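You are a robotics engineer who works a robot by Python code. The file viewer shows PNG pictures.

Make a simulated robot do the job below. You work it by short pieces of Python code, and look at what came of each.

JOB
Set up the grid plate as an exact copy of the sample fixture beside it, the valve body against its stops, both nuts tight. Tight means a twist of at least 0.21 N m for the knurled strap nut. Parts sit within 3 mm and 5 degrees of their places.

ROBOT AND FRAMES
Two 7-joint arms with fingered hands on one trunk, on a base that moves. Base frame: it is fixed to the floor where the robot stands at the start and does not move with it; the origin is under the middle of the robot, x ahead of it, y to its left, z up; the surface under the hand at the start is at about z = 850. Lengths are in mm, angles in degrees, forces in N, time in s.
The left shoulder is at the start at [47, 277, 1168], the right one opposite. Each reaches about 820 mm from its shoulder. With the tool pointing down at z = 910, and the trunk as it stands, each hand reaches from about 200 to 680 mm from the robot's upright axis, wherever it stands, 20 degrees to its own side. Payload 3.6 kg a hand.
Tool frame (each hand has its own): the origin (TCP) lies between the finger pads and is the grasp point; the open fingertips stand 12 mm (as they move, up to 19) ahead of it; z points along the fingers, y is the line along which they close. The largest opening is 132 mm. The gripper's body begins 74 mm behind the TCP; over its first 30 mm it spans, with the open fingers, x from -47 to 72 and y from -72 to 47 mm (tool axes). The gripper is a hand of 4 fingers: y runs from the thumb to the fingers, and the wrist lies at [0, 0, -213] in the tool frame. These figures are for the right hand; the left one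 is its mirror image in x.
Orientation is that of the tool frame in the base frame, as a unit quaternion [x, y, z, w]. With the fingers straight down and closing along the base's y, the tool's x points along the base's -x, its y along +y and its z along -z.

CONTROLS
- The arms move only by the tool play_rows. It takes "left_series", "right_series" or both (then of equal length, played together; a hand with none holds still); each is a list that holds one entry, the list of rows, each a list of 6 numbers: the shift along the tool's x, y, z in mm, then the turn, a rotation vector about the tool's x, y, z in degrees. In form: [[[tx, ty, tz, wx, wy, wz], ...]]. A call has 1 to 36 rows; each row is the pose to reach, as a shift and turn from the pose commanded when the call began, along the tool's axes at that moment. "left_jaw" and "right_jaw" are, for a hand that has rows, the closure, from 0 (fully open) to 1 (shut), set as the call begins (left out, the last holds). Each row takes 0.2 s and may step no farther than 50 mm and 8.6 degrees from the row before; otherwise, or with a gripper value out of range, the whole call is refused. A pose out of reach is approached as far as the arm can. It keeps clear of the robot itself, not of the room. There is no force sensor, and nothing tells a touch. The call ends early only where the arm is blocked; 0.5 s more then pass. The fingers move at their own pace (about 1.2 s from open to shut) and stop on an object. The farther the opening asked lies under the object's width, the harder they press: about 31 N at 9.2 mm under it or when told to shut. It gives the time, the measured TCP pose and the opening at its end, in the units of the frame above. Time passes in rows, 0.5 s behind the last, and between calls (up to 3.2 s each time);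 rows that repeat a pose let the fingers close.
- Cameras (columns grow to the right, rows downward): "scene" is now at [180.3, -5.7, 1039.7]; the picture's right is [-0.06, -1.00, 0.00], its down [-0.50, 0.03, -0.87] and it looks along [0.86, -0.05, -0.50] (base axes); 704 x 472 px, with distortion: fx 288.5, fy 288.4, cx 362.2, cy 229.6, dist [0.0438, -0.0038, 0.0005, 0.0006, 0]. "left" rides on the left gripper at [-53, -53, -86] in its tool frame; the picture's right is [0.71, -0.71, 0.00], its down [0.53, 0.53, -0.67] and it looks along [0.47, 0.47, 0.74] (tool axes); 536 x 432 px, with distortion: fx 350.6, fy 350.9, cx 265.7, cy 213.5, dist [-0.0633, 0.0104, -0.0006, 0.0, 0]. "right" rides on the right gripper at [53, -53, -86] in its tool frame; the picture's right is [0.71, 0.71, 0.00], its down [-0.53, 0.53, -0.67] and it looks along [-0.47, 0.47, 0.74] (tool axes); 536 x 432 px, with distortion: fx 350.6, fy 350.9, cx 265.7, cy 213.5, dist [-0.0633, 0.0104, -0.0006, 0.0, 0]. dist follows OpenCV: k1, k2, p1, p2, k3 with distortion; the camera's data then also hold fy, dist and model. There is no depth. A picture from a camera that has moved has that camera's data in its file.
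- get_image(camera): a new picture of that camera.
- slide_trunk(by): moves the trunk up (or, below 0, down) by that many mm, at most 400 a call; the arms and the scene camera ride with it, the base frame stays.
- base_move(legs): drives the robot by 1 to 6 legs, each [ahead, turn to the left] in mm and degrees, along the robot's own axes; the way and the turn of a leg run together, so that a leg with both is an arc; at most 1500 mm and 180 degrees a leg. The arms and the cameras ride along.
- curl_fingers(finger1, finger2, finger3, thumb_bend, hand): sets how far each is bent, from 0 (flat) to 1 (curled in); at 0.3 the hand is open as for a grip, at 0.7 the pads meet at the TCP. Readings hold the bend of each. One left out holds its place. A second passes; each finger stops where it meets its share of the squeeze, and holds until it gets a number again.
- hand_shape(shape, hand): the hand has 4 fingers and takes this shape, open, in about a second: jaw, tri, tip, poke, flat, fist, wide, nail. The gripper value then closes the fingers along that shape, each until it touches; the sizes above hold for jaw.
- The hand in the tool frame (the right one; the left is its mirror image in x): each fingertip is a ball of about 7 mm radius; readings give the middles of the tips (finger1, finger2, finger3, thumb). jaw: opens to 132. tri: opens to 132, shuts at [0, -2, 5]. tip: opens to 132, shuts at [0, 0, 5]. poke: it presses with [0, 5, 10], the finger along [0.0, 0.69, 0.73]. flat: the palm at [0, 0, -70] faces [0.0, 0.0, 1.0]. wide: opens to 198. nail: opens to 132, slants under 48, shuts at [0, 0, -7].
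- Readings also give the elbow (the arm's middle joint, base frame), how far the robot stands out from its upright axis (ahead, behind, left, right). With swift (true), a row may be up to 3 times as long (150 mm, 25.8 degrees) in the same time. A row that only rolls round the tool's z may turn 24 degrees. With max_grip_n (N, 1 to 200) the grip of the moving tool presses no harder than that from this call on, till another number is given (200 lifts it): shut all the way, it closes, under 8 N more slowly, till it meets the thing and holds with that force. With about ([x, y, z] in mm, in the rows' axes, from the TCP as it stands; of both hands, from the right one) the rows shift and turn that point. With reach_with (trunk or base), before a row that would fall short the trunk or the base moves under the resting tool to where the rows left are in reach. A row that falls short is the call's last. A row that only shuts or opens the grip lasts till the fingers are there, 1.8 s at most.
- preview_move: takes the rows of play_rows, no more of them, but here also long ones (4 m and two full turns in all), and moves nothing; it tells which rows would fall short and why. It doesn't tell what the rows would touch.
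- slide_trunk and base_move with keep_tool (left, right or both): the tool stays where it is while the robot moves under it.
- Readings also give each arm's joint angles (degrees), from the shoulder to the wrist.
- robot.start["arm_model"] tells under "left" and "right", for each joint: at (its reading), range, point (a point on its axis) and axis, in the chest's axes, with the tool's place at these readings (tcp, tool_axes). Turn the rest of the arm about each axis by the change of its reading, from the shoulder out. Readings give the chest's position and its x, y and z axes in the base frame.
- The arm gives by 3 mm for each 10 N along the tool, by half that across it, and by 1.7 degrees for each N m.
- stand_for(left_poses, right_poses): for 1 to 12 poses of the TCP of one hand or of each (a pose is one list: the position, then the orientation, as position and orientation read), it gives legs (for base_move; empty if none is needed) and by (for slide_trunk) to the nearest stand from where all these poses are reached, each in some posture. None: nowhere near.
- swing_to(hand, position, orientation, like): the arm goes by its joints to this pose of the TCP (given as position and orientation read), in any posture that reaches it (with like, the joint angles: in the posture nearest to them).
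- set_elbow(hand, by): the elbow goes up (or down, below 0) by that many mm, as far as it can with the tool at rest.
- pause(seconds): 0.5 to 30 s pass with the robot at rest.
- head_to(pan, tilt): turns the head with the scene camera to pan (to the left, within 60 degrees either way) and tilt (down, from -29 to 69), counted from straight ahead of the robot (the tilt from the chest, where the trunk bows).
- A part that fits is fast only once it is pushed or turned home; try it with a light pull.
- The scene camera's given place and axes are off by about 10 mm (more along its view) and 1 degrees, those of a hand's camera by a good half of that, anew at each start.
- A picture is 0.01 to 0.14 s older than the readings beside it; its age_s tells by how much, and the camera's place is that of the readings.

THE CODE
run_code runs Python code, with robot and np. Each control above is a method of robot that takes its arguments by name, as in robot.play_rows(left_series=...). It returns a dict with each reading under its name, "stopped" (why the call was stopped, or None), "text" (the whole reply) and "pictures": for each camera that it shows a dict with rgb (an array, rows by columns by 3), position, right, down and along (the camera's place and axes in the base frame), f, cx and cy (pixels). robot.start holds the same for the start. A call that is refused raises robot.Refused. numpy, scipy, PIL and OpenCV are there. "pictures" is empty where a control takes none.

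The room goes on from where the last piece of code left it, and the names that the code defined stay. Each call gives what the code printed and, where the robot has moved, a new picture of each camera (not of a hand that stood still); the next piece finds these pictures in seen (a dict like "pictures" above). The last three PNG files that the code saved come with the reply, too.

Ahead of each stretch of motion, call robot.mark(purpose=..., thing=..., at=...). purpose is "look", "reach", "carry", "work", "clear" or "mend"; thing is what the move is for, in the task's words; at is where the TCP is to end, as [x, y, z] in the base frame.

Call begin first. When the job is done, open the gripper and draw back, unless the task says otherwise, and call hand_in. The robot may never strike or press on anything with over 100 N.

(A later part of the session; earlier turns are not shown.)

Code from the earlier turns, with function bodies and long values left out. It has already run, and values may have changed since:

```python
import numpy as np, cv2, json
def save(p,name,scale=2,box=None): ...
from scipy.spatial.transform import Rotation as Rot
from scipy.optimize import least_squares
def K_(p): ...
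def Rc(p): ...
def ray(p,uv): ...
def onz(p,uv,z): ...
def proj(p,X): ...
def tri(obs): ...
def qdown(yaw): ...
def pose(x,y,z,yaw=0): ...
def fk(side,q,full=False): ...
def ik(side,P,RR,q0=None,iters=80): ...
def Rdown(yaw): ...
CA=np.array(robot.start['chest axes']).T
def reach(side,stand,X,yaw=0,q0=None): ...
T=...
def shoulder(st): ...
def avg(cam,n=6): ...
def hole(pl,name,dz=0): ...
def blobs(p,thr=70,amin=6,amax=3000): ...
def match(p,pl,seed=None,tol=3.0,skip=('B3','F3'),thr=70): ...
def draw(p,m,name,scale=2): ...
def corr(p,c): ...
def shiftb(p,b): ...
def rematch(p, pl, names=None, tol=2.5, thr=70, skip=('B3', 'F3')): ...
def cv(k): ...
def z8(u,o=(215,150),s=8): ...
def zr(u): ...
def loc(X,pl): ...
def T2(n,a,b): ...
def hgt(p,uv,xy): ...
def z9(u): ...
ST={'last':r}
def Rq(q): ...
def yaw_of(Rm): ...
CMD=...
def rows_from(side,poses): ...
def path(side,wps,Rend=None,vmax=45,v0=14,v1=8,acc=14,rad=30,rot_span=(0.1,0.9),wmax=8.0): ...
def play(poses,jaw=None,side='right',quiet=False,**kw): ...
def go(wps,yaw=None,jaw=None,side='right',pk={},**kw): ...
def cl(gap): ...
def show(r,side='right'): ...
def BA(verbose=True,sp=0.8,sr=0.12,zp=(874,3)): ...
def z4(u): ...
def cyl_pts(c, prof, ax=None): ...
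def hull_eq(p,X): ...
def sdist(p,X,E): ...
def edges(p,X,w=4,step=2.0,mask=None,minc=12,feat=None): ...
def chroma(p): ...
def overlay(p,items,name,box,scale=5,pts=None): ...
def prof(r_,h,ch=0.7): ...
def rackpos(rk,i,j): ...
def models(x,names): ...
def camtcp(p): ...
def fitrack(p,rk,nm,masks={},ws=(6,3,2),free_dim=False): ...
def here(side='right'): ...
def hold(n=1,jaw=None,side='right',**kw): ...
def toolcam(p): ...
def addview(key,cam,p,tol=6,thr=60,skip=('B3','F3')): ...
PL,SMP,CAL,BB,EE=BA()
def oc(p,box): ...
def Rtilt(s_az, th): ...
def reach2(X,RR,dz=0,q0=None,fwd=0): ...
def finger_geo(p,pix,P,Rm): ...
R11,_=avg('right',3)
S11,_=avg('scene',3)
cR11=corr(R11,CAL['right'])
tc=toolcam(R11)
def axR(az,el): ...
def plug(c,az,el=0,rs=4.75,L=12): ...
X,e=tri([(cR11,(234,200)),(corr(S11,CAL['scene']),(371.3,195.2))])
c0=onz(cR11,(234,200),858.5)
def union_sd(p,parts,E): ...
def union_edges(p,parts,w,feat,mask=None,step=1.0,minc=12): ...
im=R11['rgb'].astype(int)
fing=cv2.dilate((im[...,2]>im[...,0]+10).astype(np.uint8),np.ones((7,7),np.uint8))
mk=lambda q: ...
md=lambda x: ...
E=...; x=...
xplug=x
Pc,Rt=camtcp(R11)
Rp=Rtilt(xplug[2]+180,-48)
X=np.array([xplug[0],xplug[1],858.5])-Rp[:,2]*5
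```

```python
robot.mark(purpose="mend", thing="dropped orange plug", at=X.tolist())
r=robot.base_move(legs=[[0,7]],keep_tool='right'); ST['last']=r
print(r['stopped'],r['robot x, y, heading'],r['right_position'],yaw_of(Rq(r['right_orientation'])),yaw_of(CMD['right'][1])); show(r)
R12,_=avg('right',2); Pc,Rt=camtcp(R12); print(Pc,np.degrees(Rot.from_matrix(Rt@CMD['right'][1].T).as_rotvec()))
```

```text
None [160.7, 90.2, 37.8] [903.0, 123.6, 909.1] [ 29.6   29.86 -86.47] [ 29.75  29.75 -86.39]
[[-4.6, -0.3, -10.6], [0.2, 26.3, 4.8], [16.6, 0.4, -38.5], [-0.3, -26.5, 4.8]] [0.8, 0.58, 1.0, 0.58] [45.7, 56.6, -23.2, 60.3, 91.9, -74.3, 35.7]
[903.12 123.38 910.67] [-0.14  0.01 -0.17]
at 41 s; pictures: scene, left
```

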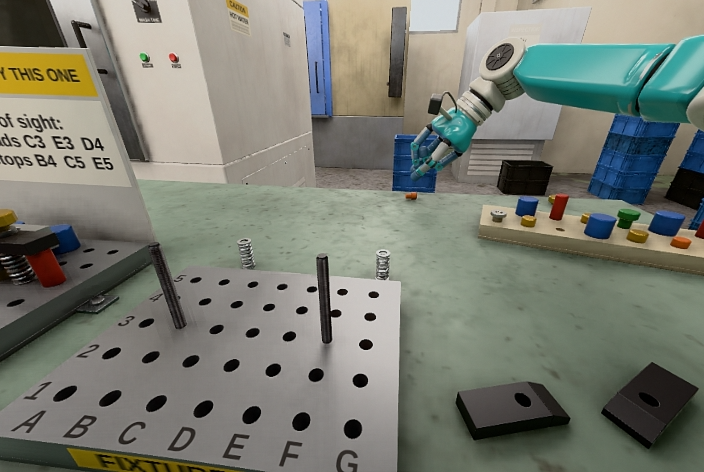

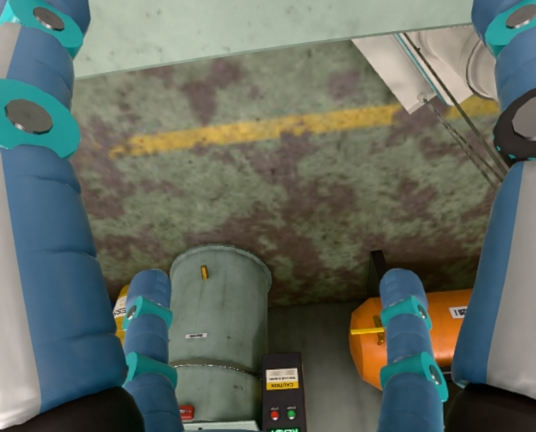

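```python
def fitplug(p,x0,free=(0,1,2),cam=None,ws=(5,3,2),box=None,rs=4.8,L=11.8):
    # x: cx,cy,cz,az,el
    im=p['rgb'].astype(int); fing=cv2.dilate((im[...,2]>im[...,0]+10).astype(np.uint8),np.ones((7,7),np.uint8))
    mk=lambda q:not fing[int(round(q[1])),int(round(q[0]))]
    x=np.array(x0,float); free=list(free)
    def md(v):
        y=x.copy(); y[free]=v; A=axR(y[3],y[4])
        return [cyl_pts(y[:3],[(6.8,-5),(7.5,-4.3),(7.5,5)],A),cyl_pts(y[:3],[(rs,5),(rs,4.3+L),(rs-.7,5+L)],A)]
    for w in ws:
        E=union_edges(p,md(x[free]),w,chroma(p),mk)
        s=least_squares(lambda v:union_sd(p,md(v),E),x[free],loss='soft_l1',f_scale=.3); x[free]=s.x
    print('plug',x,'med',np.median(np.abs(s.fun)).round(2),len(E))
    uv=proj(p,x[:3]).astype(int); overlay(p,md(x[free]),'a.png',(uv[0]-55,uv[1]-65,uv[0]+55,uv[1]+45),10,E)
    return x
xp=fitplug(corr(R12,CAL['right']),[904.3,124.6,858.5,100,0],(0,1,3))
Rp=Rtilt(xp[3]+180,-48); tgt=xp[:3]+[0,0,9]-Rp[:,2]*4.8-(Pc-here())
ps=path('right',[tgt+[0,0,15],tgt],Rp,rot_span=(0,.7),vmax=15,v0=8,v1=4,acc=4)
r=play(ps); show(r)
R13,_=avg('right',3); S13,_=avg('scene',3); cR13=corr(R13,CAL['right'])
xp2=fitplug(cR13,xp,(0,1,3)); Pc,Rt=camtcp(R13); print(Pc-here(),(xp2[:3]-Pc)@Rt, xp2[:3]-(Pc+Rt[:,2]*4.8))
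u=proj(corr(S13,CAL['scene']),xp[:3]).astype(int); save(S13,'b.png',12,(u[0]-30,u[1]-55,u[0]+60,u[1]+15))
```

```text
plug [906.6  124.18 858.5   99.6    0.  ] med 0.16 86
t42.7 n5 stop=None pos[905.5 122.  869. ] err[-3.28 -0.2   0.51] rot[ 0.25  0.02 -0.01] gap20.3
[[-8.7, -0.3, -15.7], [0.2, 26.3, 4.8], [18.5, -0.1, -38.8], [-0.3, -26.5, 4.8]] [0.85, 0.58, 1.0, 0.58] [48.0, 49.2, -18.8, 38.6, 99.9, -78.7, 7.8]
plug [905.54 124.91 858.5  101.99   0.  ] med 0.25 127
[-2.65  0.24  1.73] [-7.04 -0.18  9.71] [ 0.01 -1.06 -8.52]
at 43 s; pictures: scene, right, a.png, b.png
```

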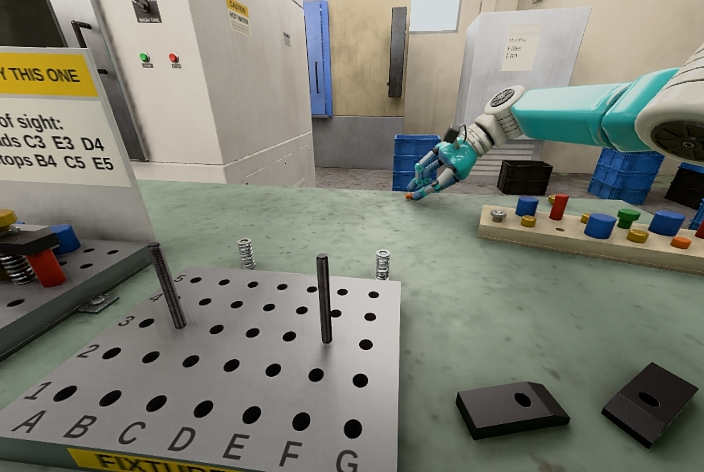

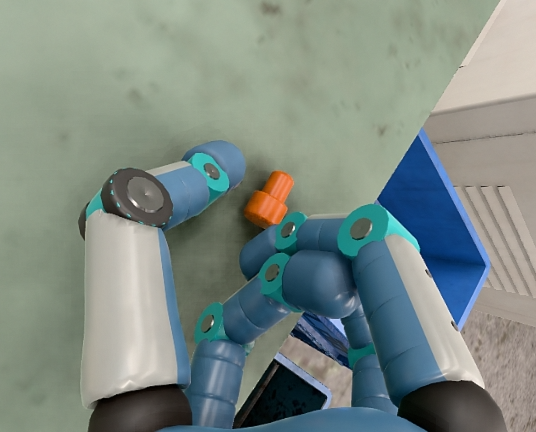

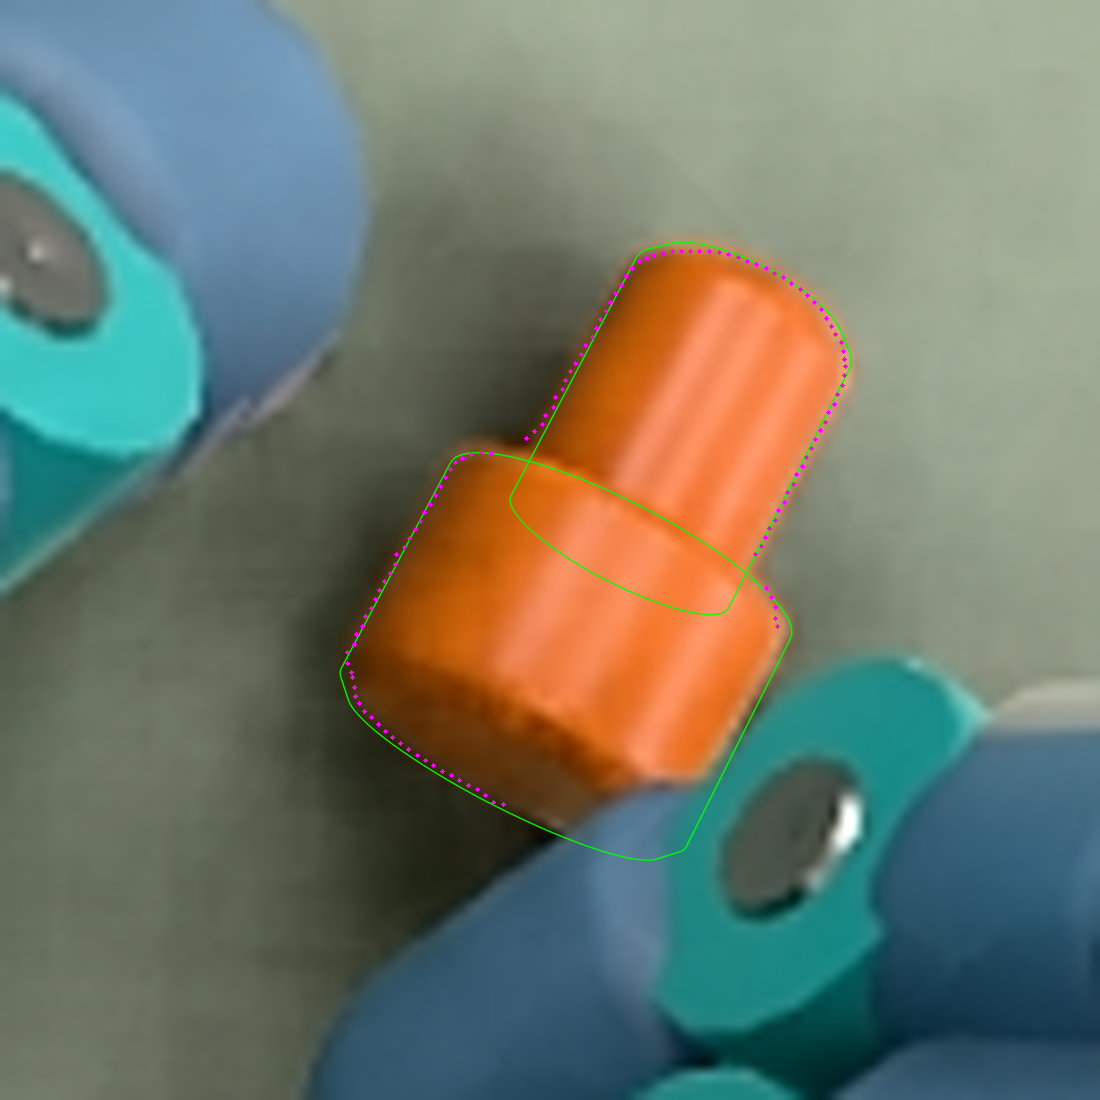

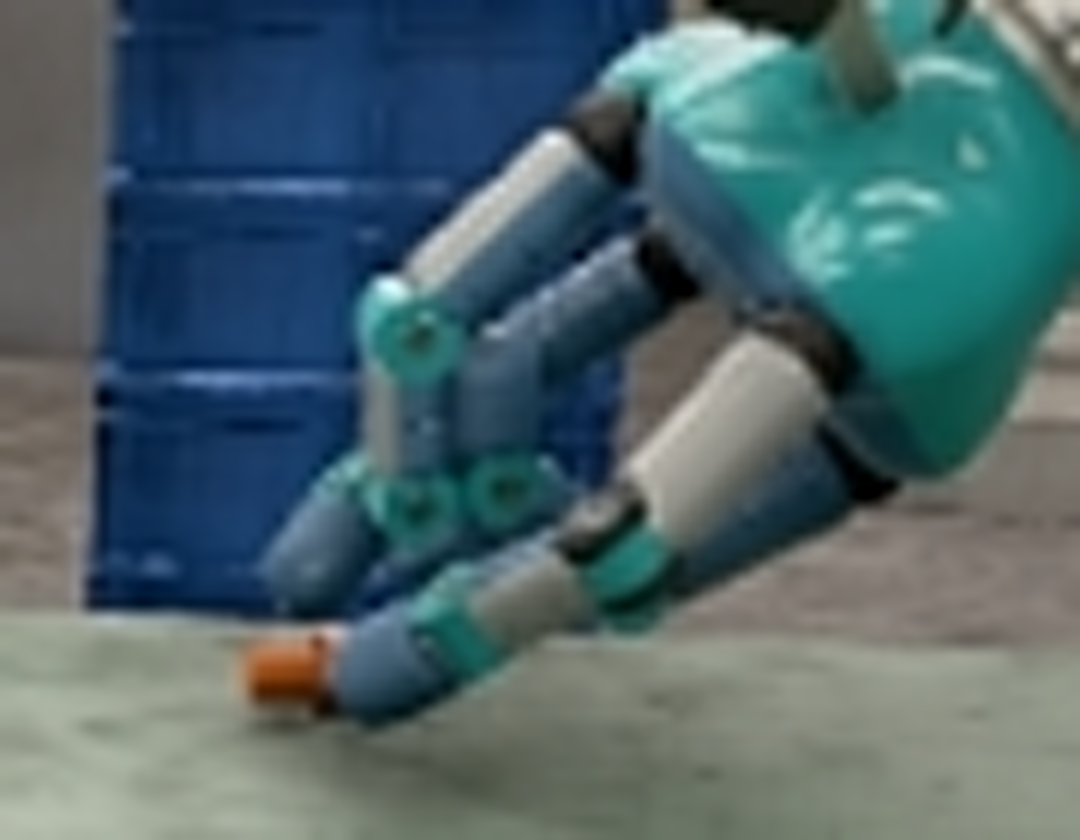

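```python
Rp=Rtilt(101+180,-48); tgt=here()+[0.2,-0.9,-9.3]
ps=path('right',[tgt],Rp,rot_span=(0,.7),vmax=5,v0=5,v1=3,acc=2)
r=play(ps,max_grip_n=4); show(r)
R14,_=avg('right',3); cR14=corr(R14,CAL['right'])
xp3=fitplug(cR14,xp2,(0,1,3)); Pc,Rt=camtcp(R14); print(Pc-here(),(xp3[:3]-Pc)@Rt, xp3[:3]-(Pc+Rt[:,2]*4.8))
xp4=fitplug(cR14,xp3,(0,1,2,3));print(xp4[:3]-(Pc+Rt[:,2]*4.8))
```

```text
t43.5 n3 stop=None pos[907.1 121.2 862.5] err[-1.88 -0.1   3.31] rot[ 0.21  0.04 -0.07] gap20.3
[[-8.7, -0.3, -15.7], [0.2, 26.3, 4.8], [18.5, -0.1, -38.8], [-0.1, -26.9, 5.1]] [0.85, 0.58, 1.0, 0.58] [49.8, 47.8, -19.2, 33.3, 99.7, -80.0, 3.6]
plug [904.82 123.87 858.5  101.6    0.  ] med 0.22 129
[-3.66 -0.78  2.43] [-0.05  0.14  4.6 ] [ 0.17 -0.15  0.09]
plug [905.67 124.91 856.52 100.84   0.  ] med 0.22 129
[ 1.02  0.89 -1.89]
at 44 s; pictures: scene, right, a.png
```

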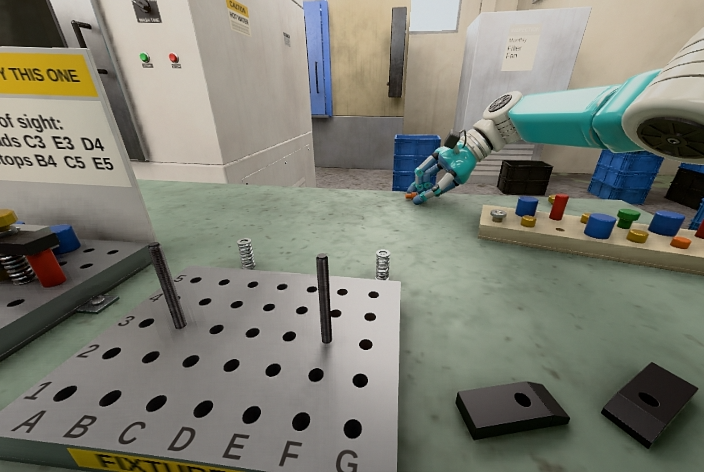

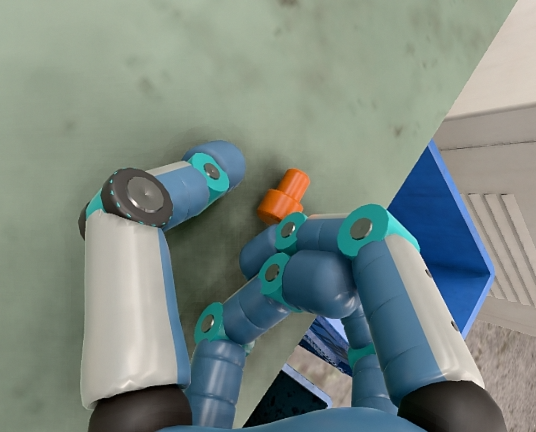

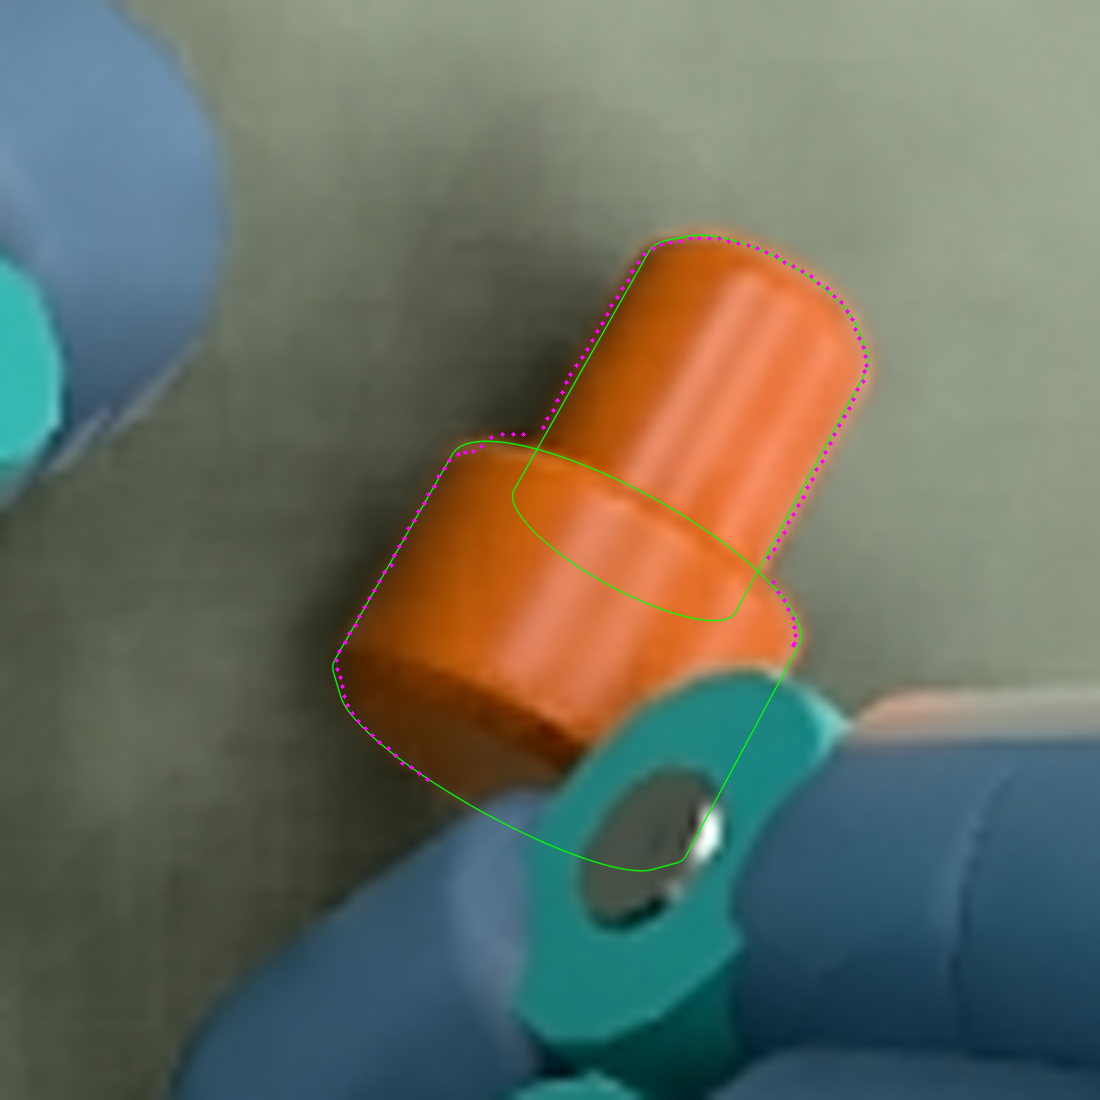

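```python
r=robot.curl_fingers(finger2=0.68,thumb_bend=0.68,hand='right'); show(r)
r=robot.pause(seconds=1.0); show(r); print(r['right_finger_gap'],r['right_position'])
R15,_=avg('right',3); save(R15,'b.png',8,(215,140,345,260))
```

```text
[[-8.7, -0.3, -15.7], [-0.6, 25.2, 4.8], [18.5, -0.1, -38.8], [-0.8, -26.1, 5.8]] [0.85, 0.59, 1.0, 0.59] [49.9, 47.8, -19.2, 33.1, 99.7, -80.2, 3.6]
[[-8.7, -0.3, -15.7], [-0.6, 25.2, 4.8], [18.5, -0.1, -38.8], [-0.8, -26.1, 5.8]] [0.85, 0.59, 1.0, 0.59] [49.9, 47.8, -19.2, 33.1, 99.7, -80.2, 3.6]
20.4 [905.5, 119.9, 861.3]
at 45 s; pictures: scene, b.png
```

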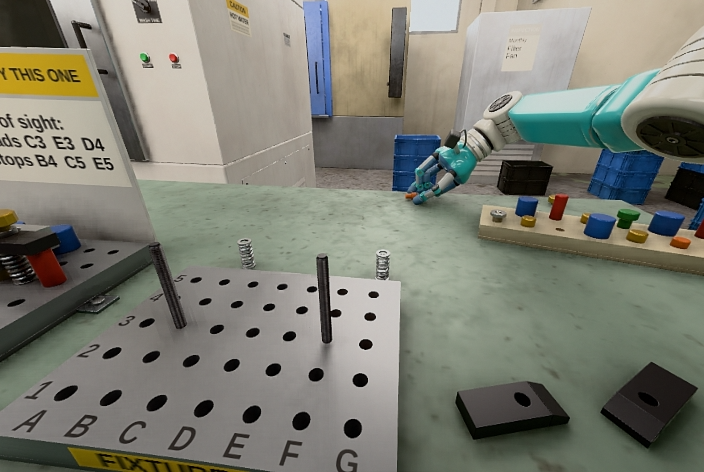

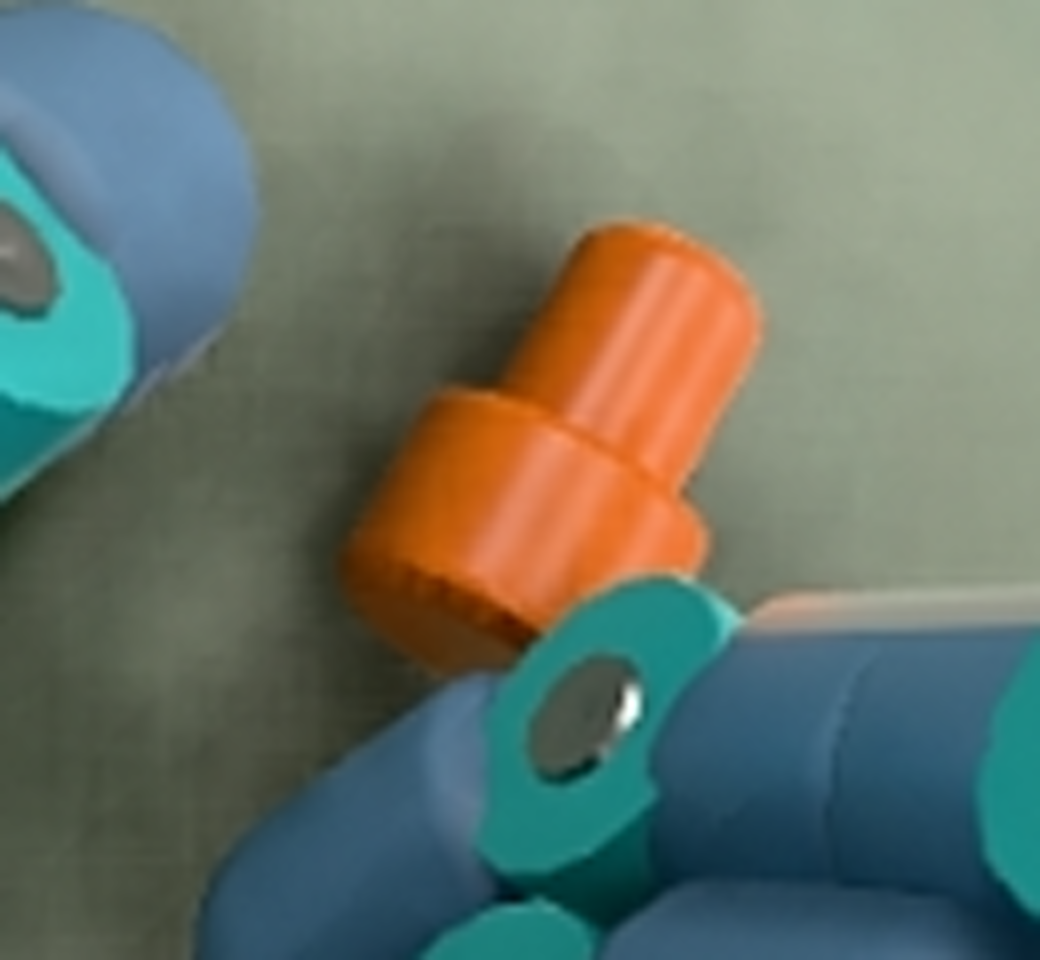

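```python
r=play([(here()+[0,0,1.5],CMD['right'][1])]); show(r)
r=robot.curl_fingers(finger2=0.68,thumb_bend=0.68,hand='right'); show(r); print(r['right_position'])
R15,_=avg('right',3); save(R15,'b.png',8,(215,140,345,260))
```

```text
t45.9 n1 stop=None pos[906.8 120.7 862.3] err[-2.18 -0.6   1.61] rot[0.05 0.17 0.01] gap20.4
[[-8.7, -0.3, -15.7], [-0.6, 25.2, 4.8], [18.5, -0.1, -38.8], [-0.8, -26.1, 5.8]] [0.85, 0.59, 1.0, 0.6] [50.0, 47.8, -19.2, 33.1, 99.6, -80.2, 3.7]
[[-8.7, -0.3, -15.7], [-0.3, 23.1, 5.0], [18.5, -0.1, -38.8], [0.6, -25.5, 7.1]] [0.85, 0.6, 1.0, 0.61] [50.0, 47.8, -19.2, 33.1, 99.6, -80.1, 3.7]
[907.1, 120.2, 862.8]
at 47 s; pictures: scene, b.png
```

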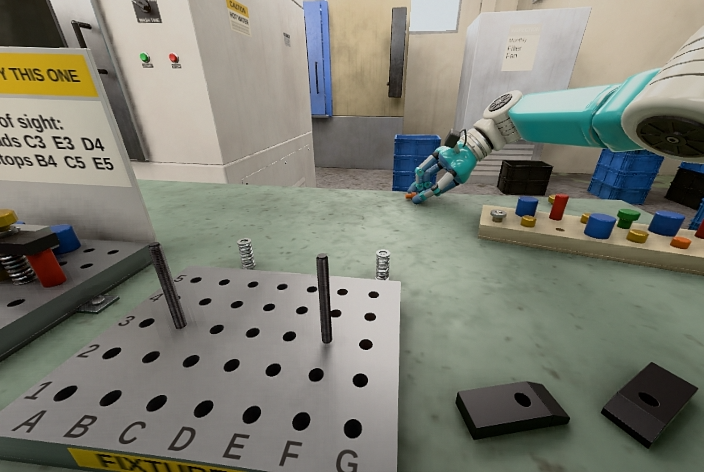

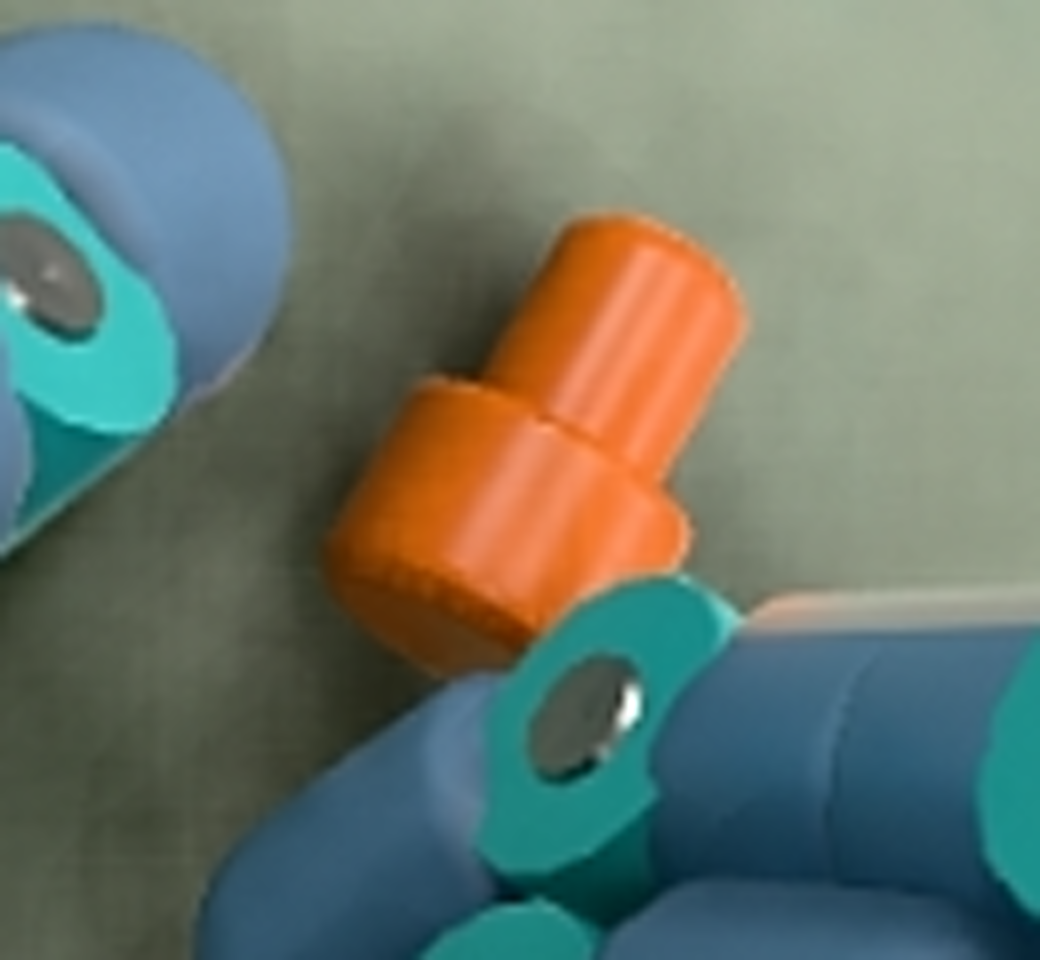

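```python
r=play([(here()+[0,0,1.0],CMD['right'][1])],max_grip_n=8); show(r)
r=robot.curl_fingers(finger2=0.665,thumb_bend=0.665,hand='right'); show(r); print(r['right_position'])
R15,_=avg('right',3); save(R15,'b.png',8,(215,140,345,260))
```

```text
t47.9 n1 stop=None pos[906.9 119.3 863.5] err[-2.08 -2.    1.81] rot[ 0.09  0.13 -0.11] gap21.2
[[-9.9, -0.5, -17.8], [0.5, 20.5, 5.4], [18.3, 0.2, -40.1], [0.6, -25.5, 7.1]] [0.86, 0.62, 1.0, 0.61] [49.5, 48.1, -19.1, 34.2, 99.7, -80.0, 4.3]
[[-9.9, -0.5, -17.8], [-0.2, 13.6, 6.0], [18.3, 0.2, -40.1], [0.1, -10.9, 3.6]] [0.86, 0.65, 1.0, 0.67] [49.5, 48.1, -19.1, 34.2, 99.7, -80.0, 4.3]
[906.9, 119.5, 863.6]
at 49 s; pictures: scene, right, b.png
```

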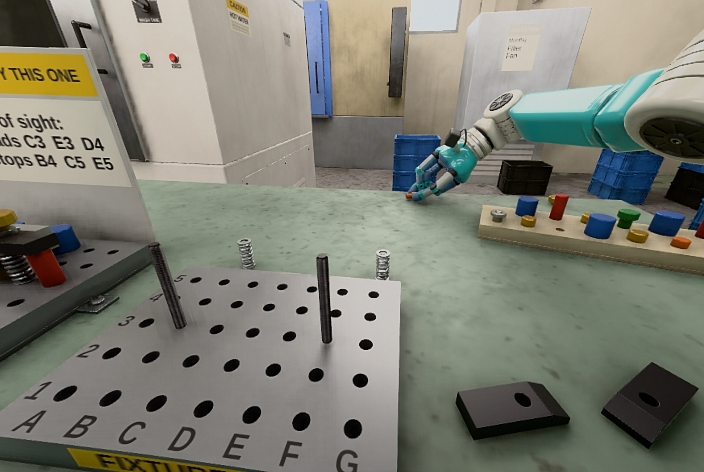

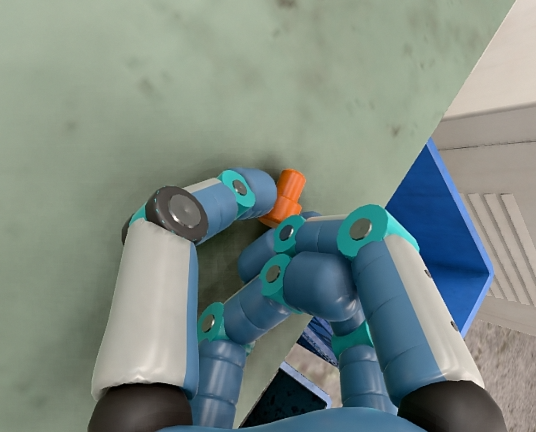

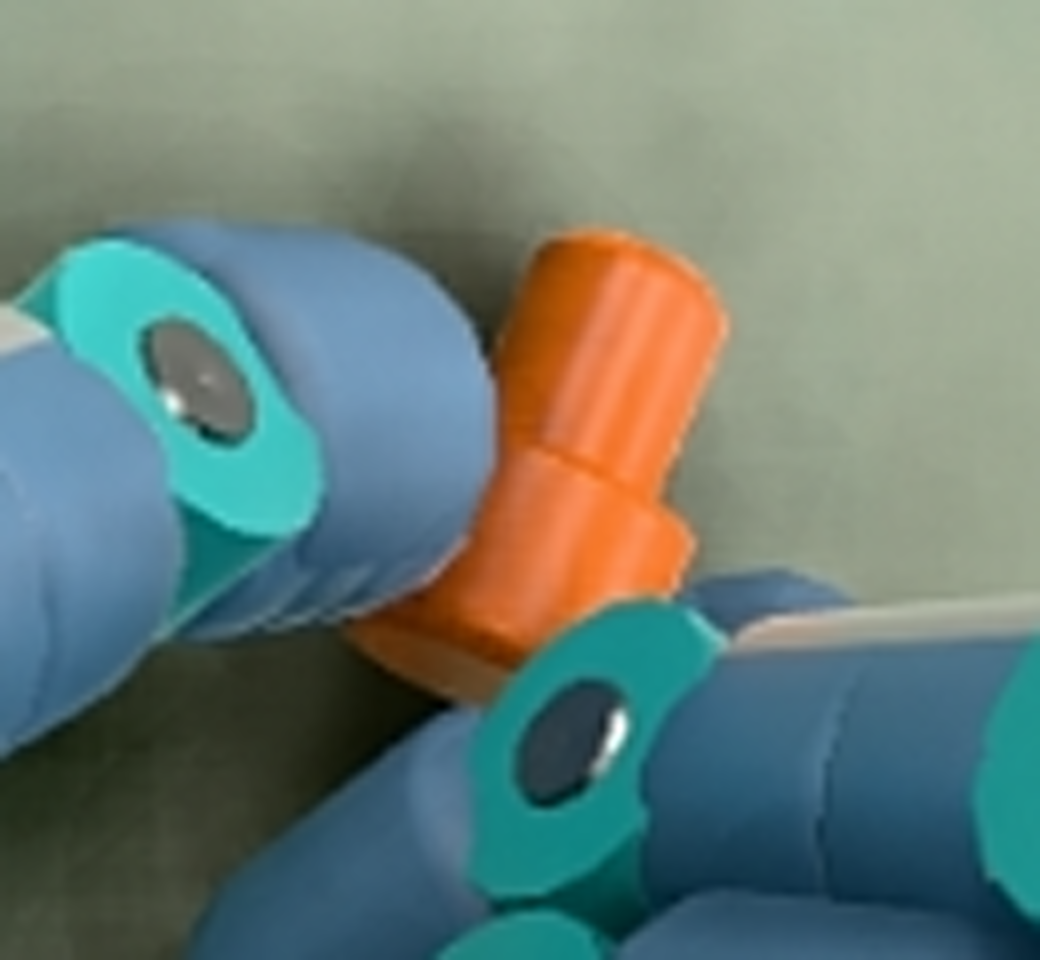

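```python
tcx=lambda p:toolcam(p)
Pc,Rt=camtcp(R14)
def tool2azel(a): return np.degrees(np.arctan2(a[1],a[0])),np.degrees(np.arcsin(a[2]))
x0=np.r_[0,1,5,tool2azel(axR(101,0)[:,2]@Rt)]; print(x0)
xa=fitplug(toolcam(R15),x0,(0,2,3,4),ws=(7,5,3,2))
r=go([here()+[0,0,14]],pk=dict(vmax=8,v0=4,v1=4,acc=2)); show(r)
R16,_=avg('right',3); xb=fitplug(toolcam(R16),xa,(0,2,3,4))
S16,_=avg('scene',3);u=proj(corr(S16,CAL['scene']),xp[:3]).astype(int); save(S16,'b.png',12,(u[0]-30,u[1]-55,u[0]+60,u[1]+15))
```

```text
[ 0.    1.    5.   -0.11 48.02]
plug [-1.58  1.    6.25 -4.17 51.63] med 0.25 77
t50.2 n3 stop=None pos[906.  121.8 878.7] err[-2.98  0.5   3.01] rot[ 0.09  0.13 -0.11] gap11.5
[[-9.9, -0.5, -17.8], [0.2, 12.8, 4.9], [18.3, 0.2, -40.1], [-0.1, -11.9, 3.6]] [0.86, 0.66, 1.0, 0.66] [49.4, 49.2, -18.8, 36.8, 99.6, -80.6, 6.6]
plug [-2.39  1.    7.43 -4.8  49.27] med 0.25 81
at 50 s; pictures: scene, right, a.png, b.png
```

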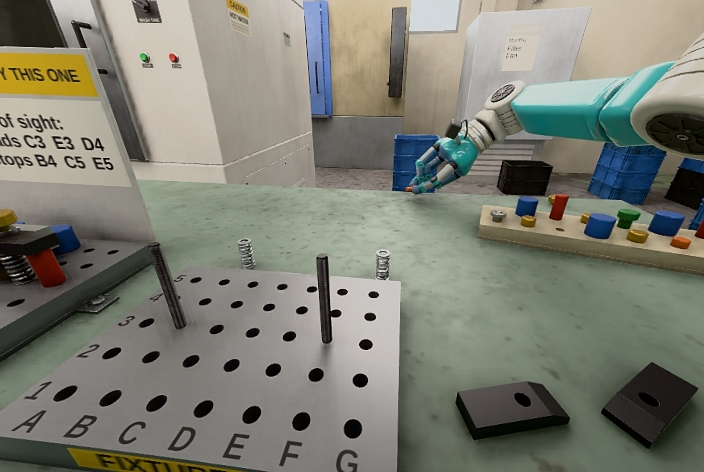

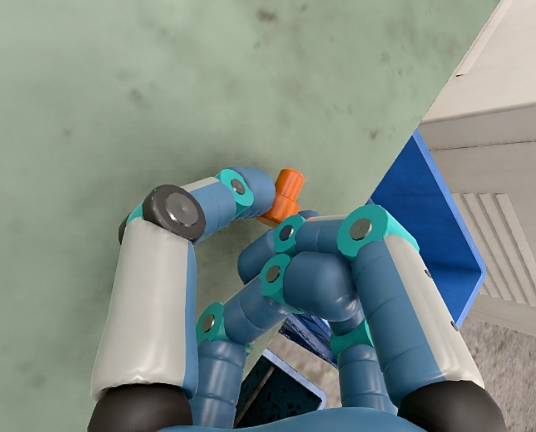

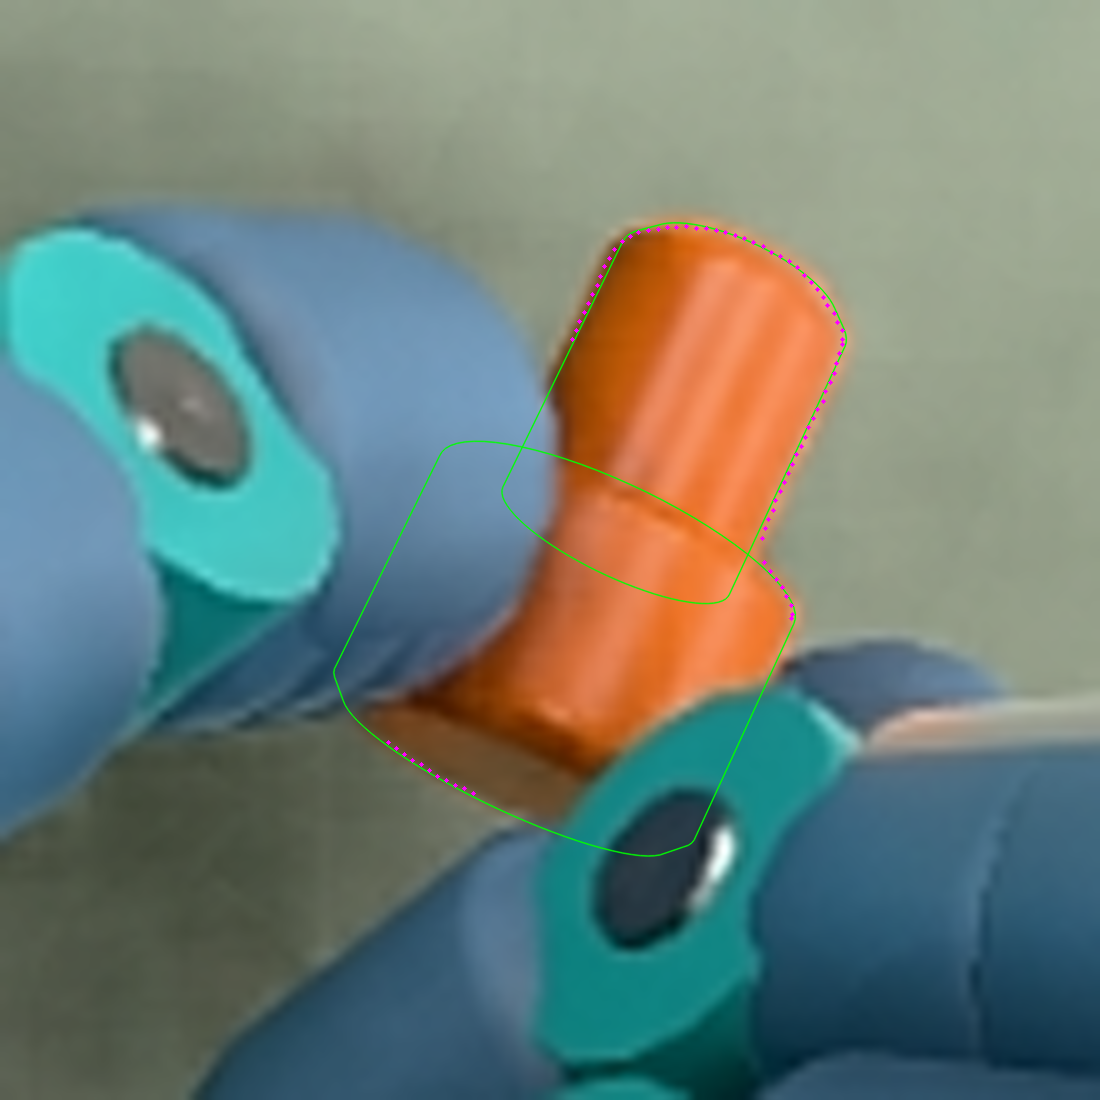

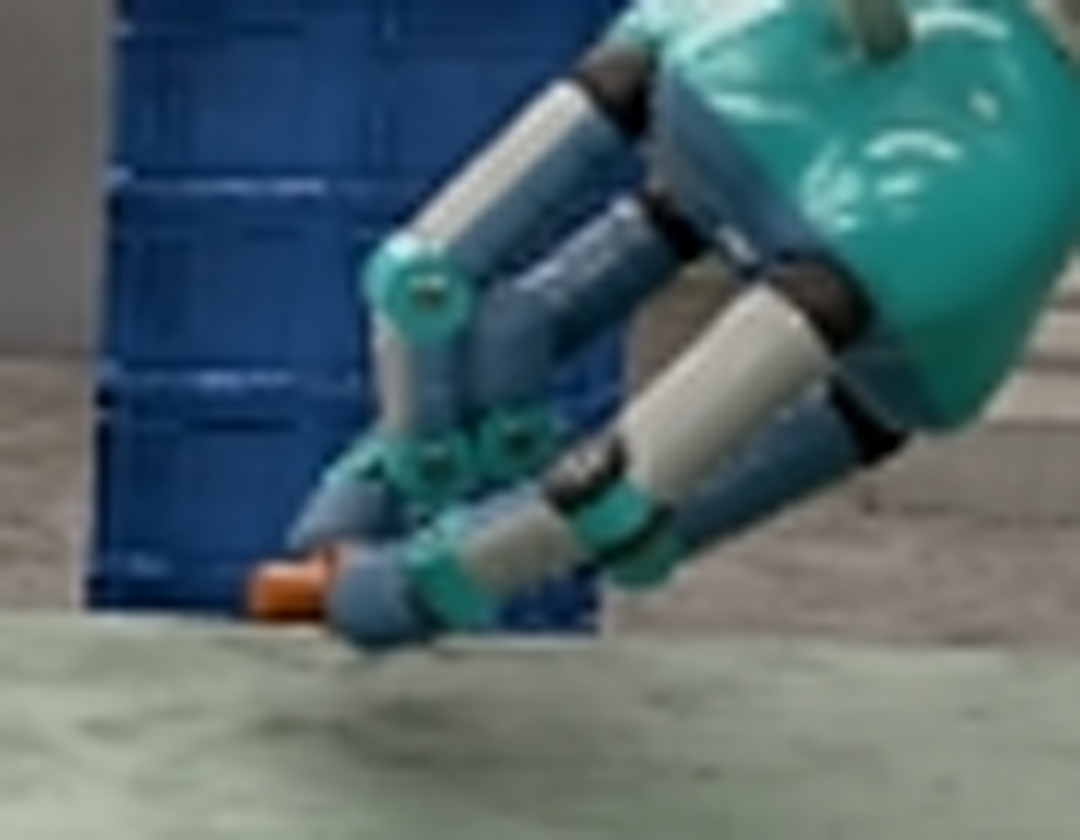

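```python
robot.mark(purpose="mend", thing="orange plug back to the plate", at=[690,118,915])
r=go([[860,122,905],[690,118,915]],pk=dict(vmax=35,v0=8,v1=8,acc=8)); show(r)
R17,_=avg('right',3); xc=fitplug(toolcam(R17),xb,(0,2,3,4))
```

```text
t52.6 n10 stop=None pos[687.9 118.5 916.3] err[-2.1  0.5  1.3] rot[ 0.14 -0.04 -0.1 ] gap11.5
[[-9.9, -0.5, -17.8], [0.2, 12.8, 4.9], [18.3, 0.2, -40.1], [-0.1, -11.9, 3.6]] [0.86, 0.66, 1.0, 0.66] [11.4, 65.6, -9.6, 114.1, 96.2, -60.0, 51.5]
plug [-2.5   1.    7.24 -5.62 48.68] med 0.21 81
at 53 s; pictures: scene, right, a.png
```

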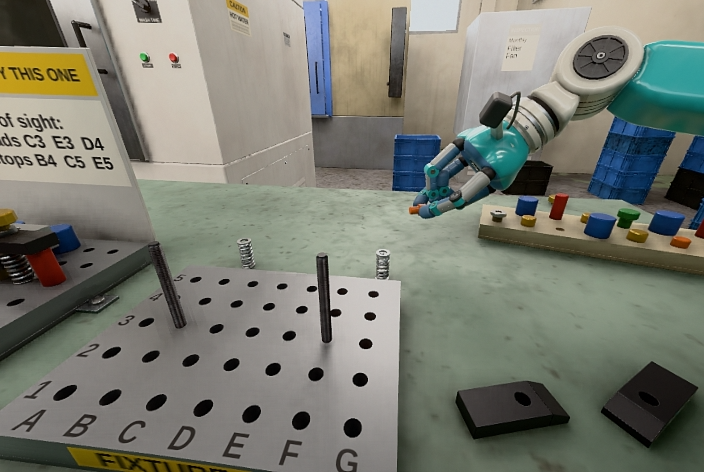

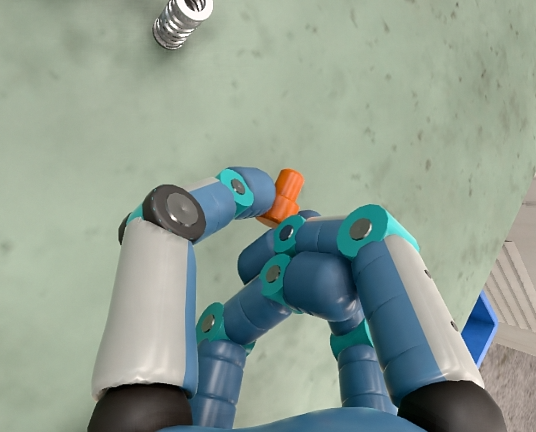

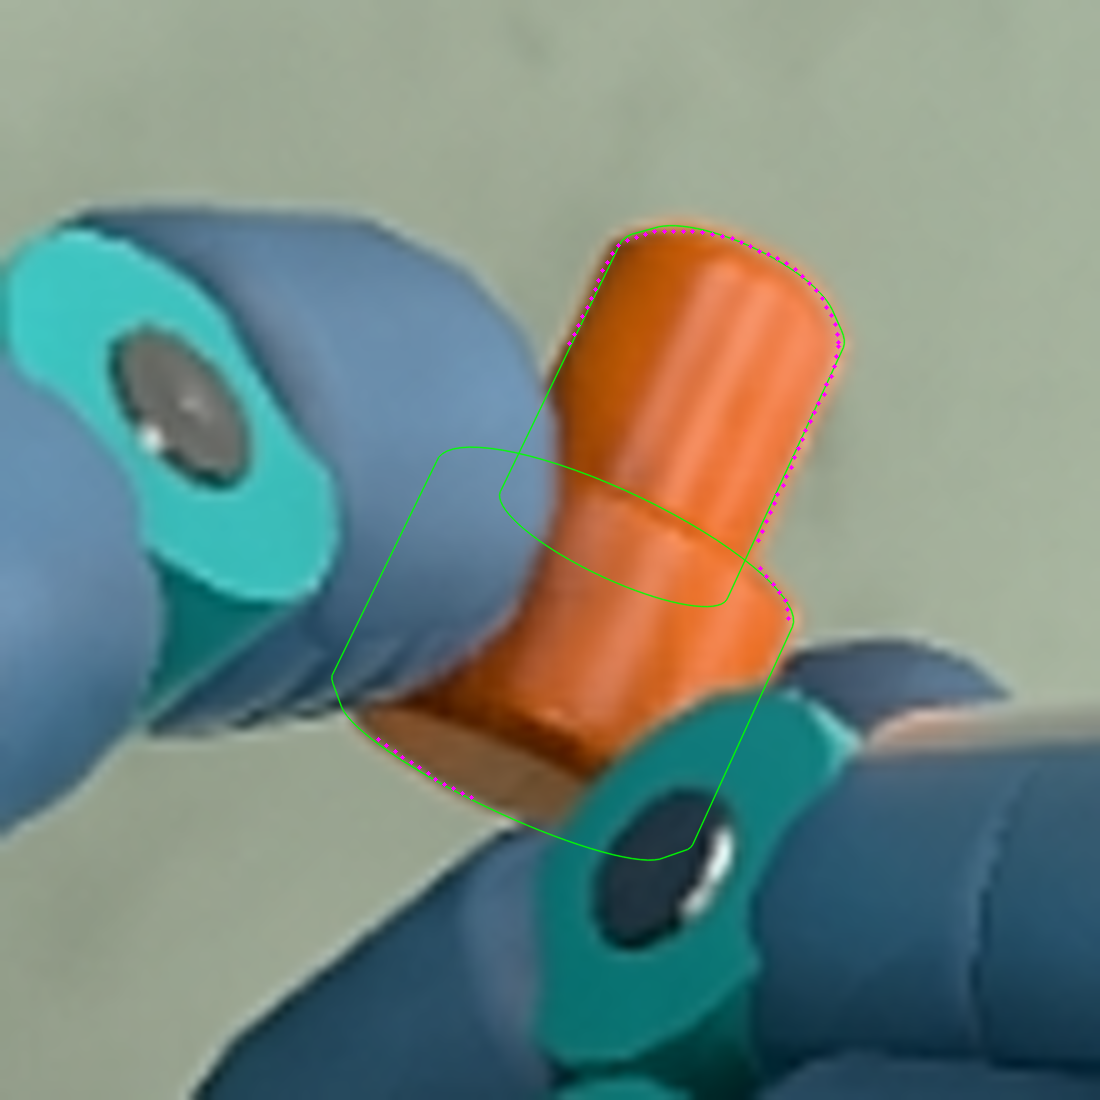

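```python
S17,_=avg('scene',4); cS17=corr(S17,CAL['scene']); Pc,Rt=camtcp(R17)
def world_plug(xt,P,Rm):
    a=Rm@axR(xt[3],xt[4])[:,2]; return np.r_[P+Rm@xt[:3],tool2azel(a)]
xt=fitplug(toolcam(R17),np.r_[-2,.45,6.5,xc[3:]],(0,2,3,4))
xw=world_plug(xt,Pc,Rt); print(xw)
uv=proj(cS17,xw[:3]).astype(int); overlay(cS17,plug(xw[:3],xw[3],xw[4]),'b.png',(uv[0]-20,uv[1]-15,uv[0]+20,uv[1]+15),25)
def Rplace(a_tool,zaz):
    a=np.array(a_tool); z=np.array([0,0,1.]); h=z-a*(a@z); h/=np.linalg.norm(h)
    A=np.stack([a,h,np.cross(a,h)],1); hw=np.array([np.cos(np.radians(zaz)),np.sin(np.radians(zaz)),0]); aw=np.array([0,0,-1.])
    return np.stack([aw,hw,np.cross(aw,hw)],1)@A.T
at=axR(xt[3],xt[4])[:,2]
for zaz in (50,55,60):
  for dz in (150,200,250):
    Rf=Rplace(at,zaz); print(zaz,dz,reach2(hole(PL,'B2',22),Rf,dz,q0=[30,30,-70,120,10,-50,-70]))
print(np.degrees(Rot.from_matrix(CMD['right'][1].T@Rplace(at,55)).as_rotvec()))
```

```text
plug [-2.16  0.45  6.55 -4.19 49.46] med 0.25 79
[687.85 121.82 909.17 103.54  -1.53]
50 150 (array([ 11.39,   3.2 , -54.14, 106.79, -19.46, -80.93, -40.14]), np.float64(0.00572564469187258))
50 200 (array([  8.33,   2.63, -53.61,  98.34, -22.29, -71.17, -38.35]), np.float64(0.01715401085795166))
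50 250 (array([  6.46,   1.04, -52.42,  88.29, -25.61, -61.41, -35.79]), np.float64(0.12841789313546526))
55 150 (array([ 12.91,   6.22, -54.71, 108.27, -14.85, -79.05, -42.62]), np.float64(0.0013411228705436078))
55 200 (array([  9.71,   5.51, -54.34,  99.8 , -17.82, -69.27, -41.47]), np.float64(0.002855462864084113))
55 250 (array([  7.83,   3.9 , -53.53,  89.76, -21.06, -59.53, -39.33]), np.float64(0.022157816099786107))
60 150 (array([ 14.69,   9.31, -55.37, 109.52, -10.06, -77.04, -44.93]), np.float64(0.19941883633638258))
60 200 (array([ 11.55,   8.56, -55.38, 101.07, -13.07, -67.38, -44.15]), np.float64(0.29338820263488197))
60 250 (array([  9.57,   6.84, -54.85,  90.98, -16.3 , -57.63, -42.59]), np.float64(0.0077924208557334645))
[   7.53  -41.51 -137.15]
at 53 s; pictures: a.png, b.png
```

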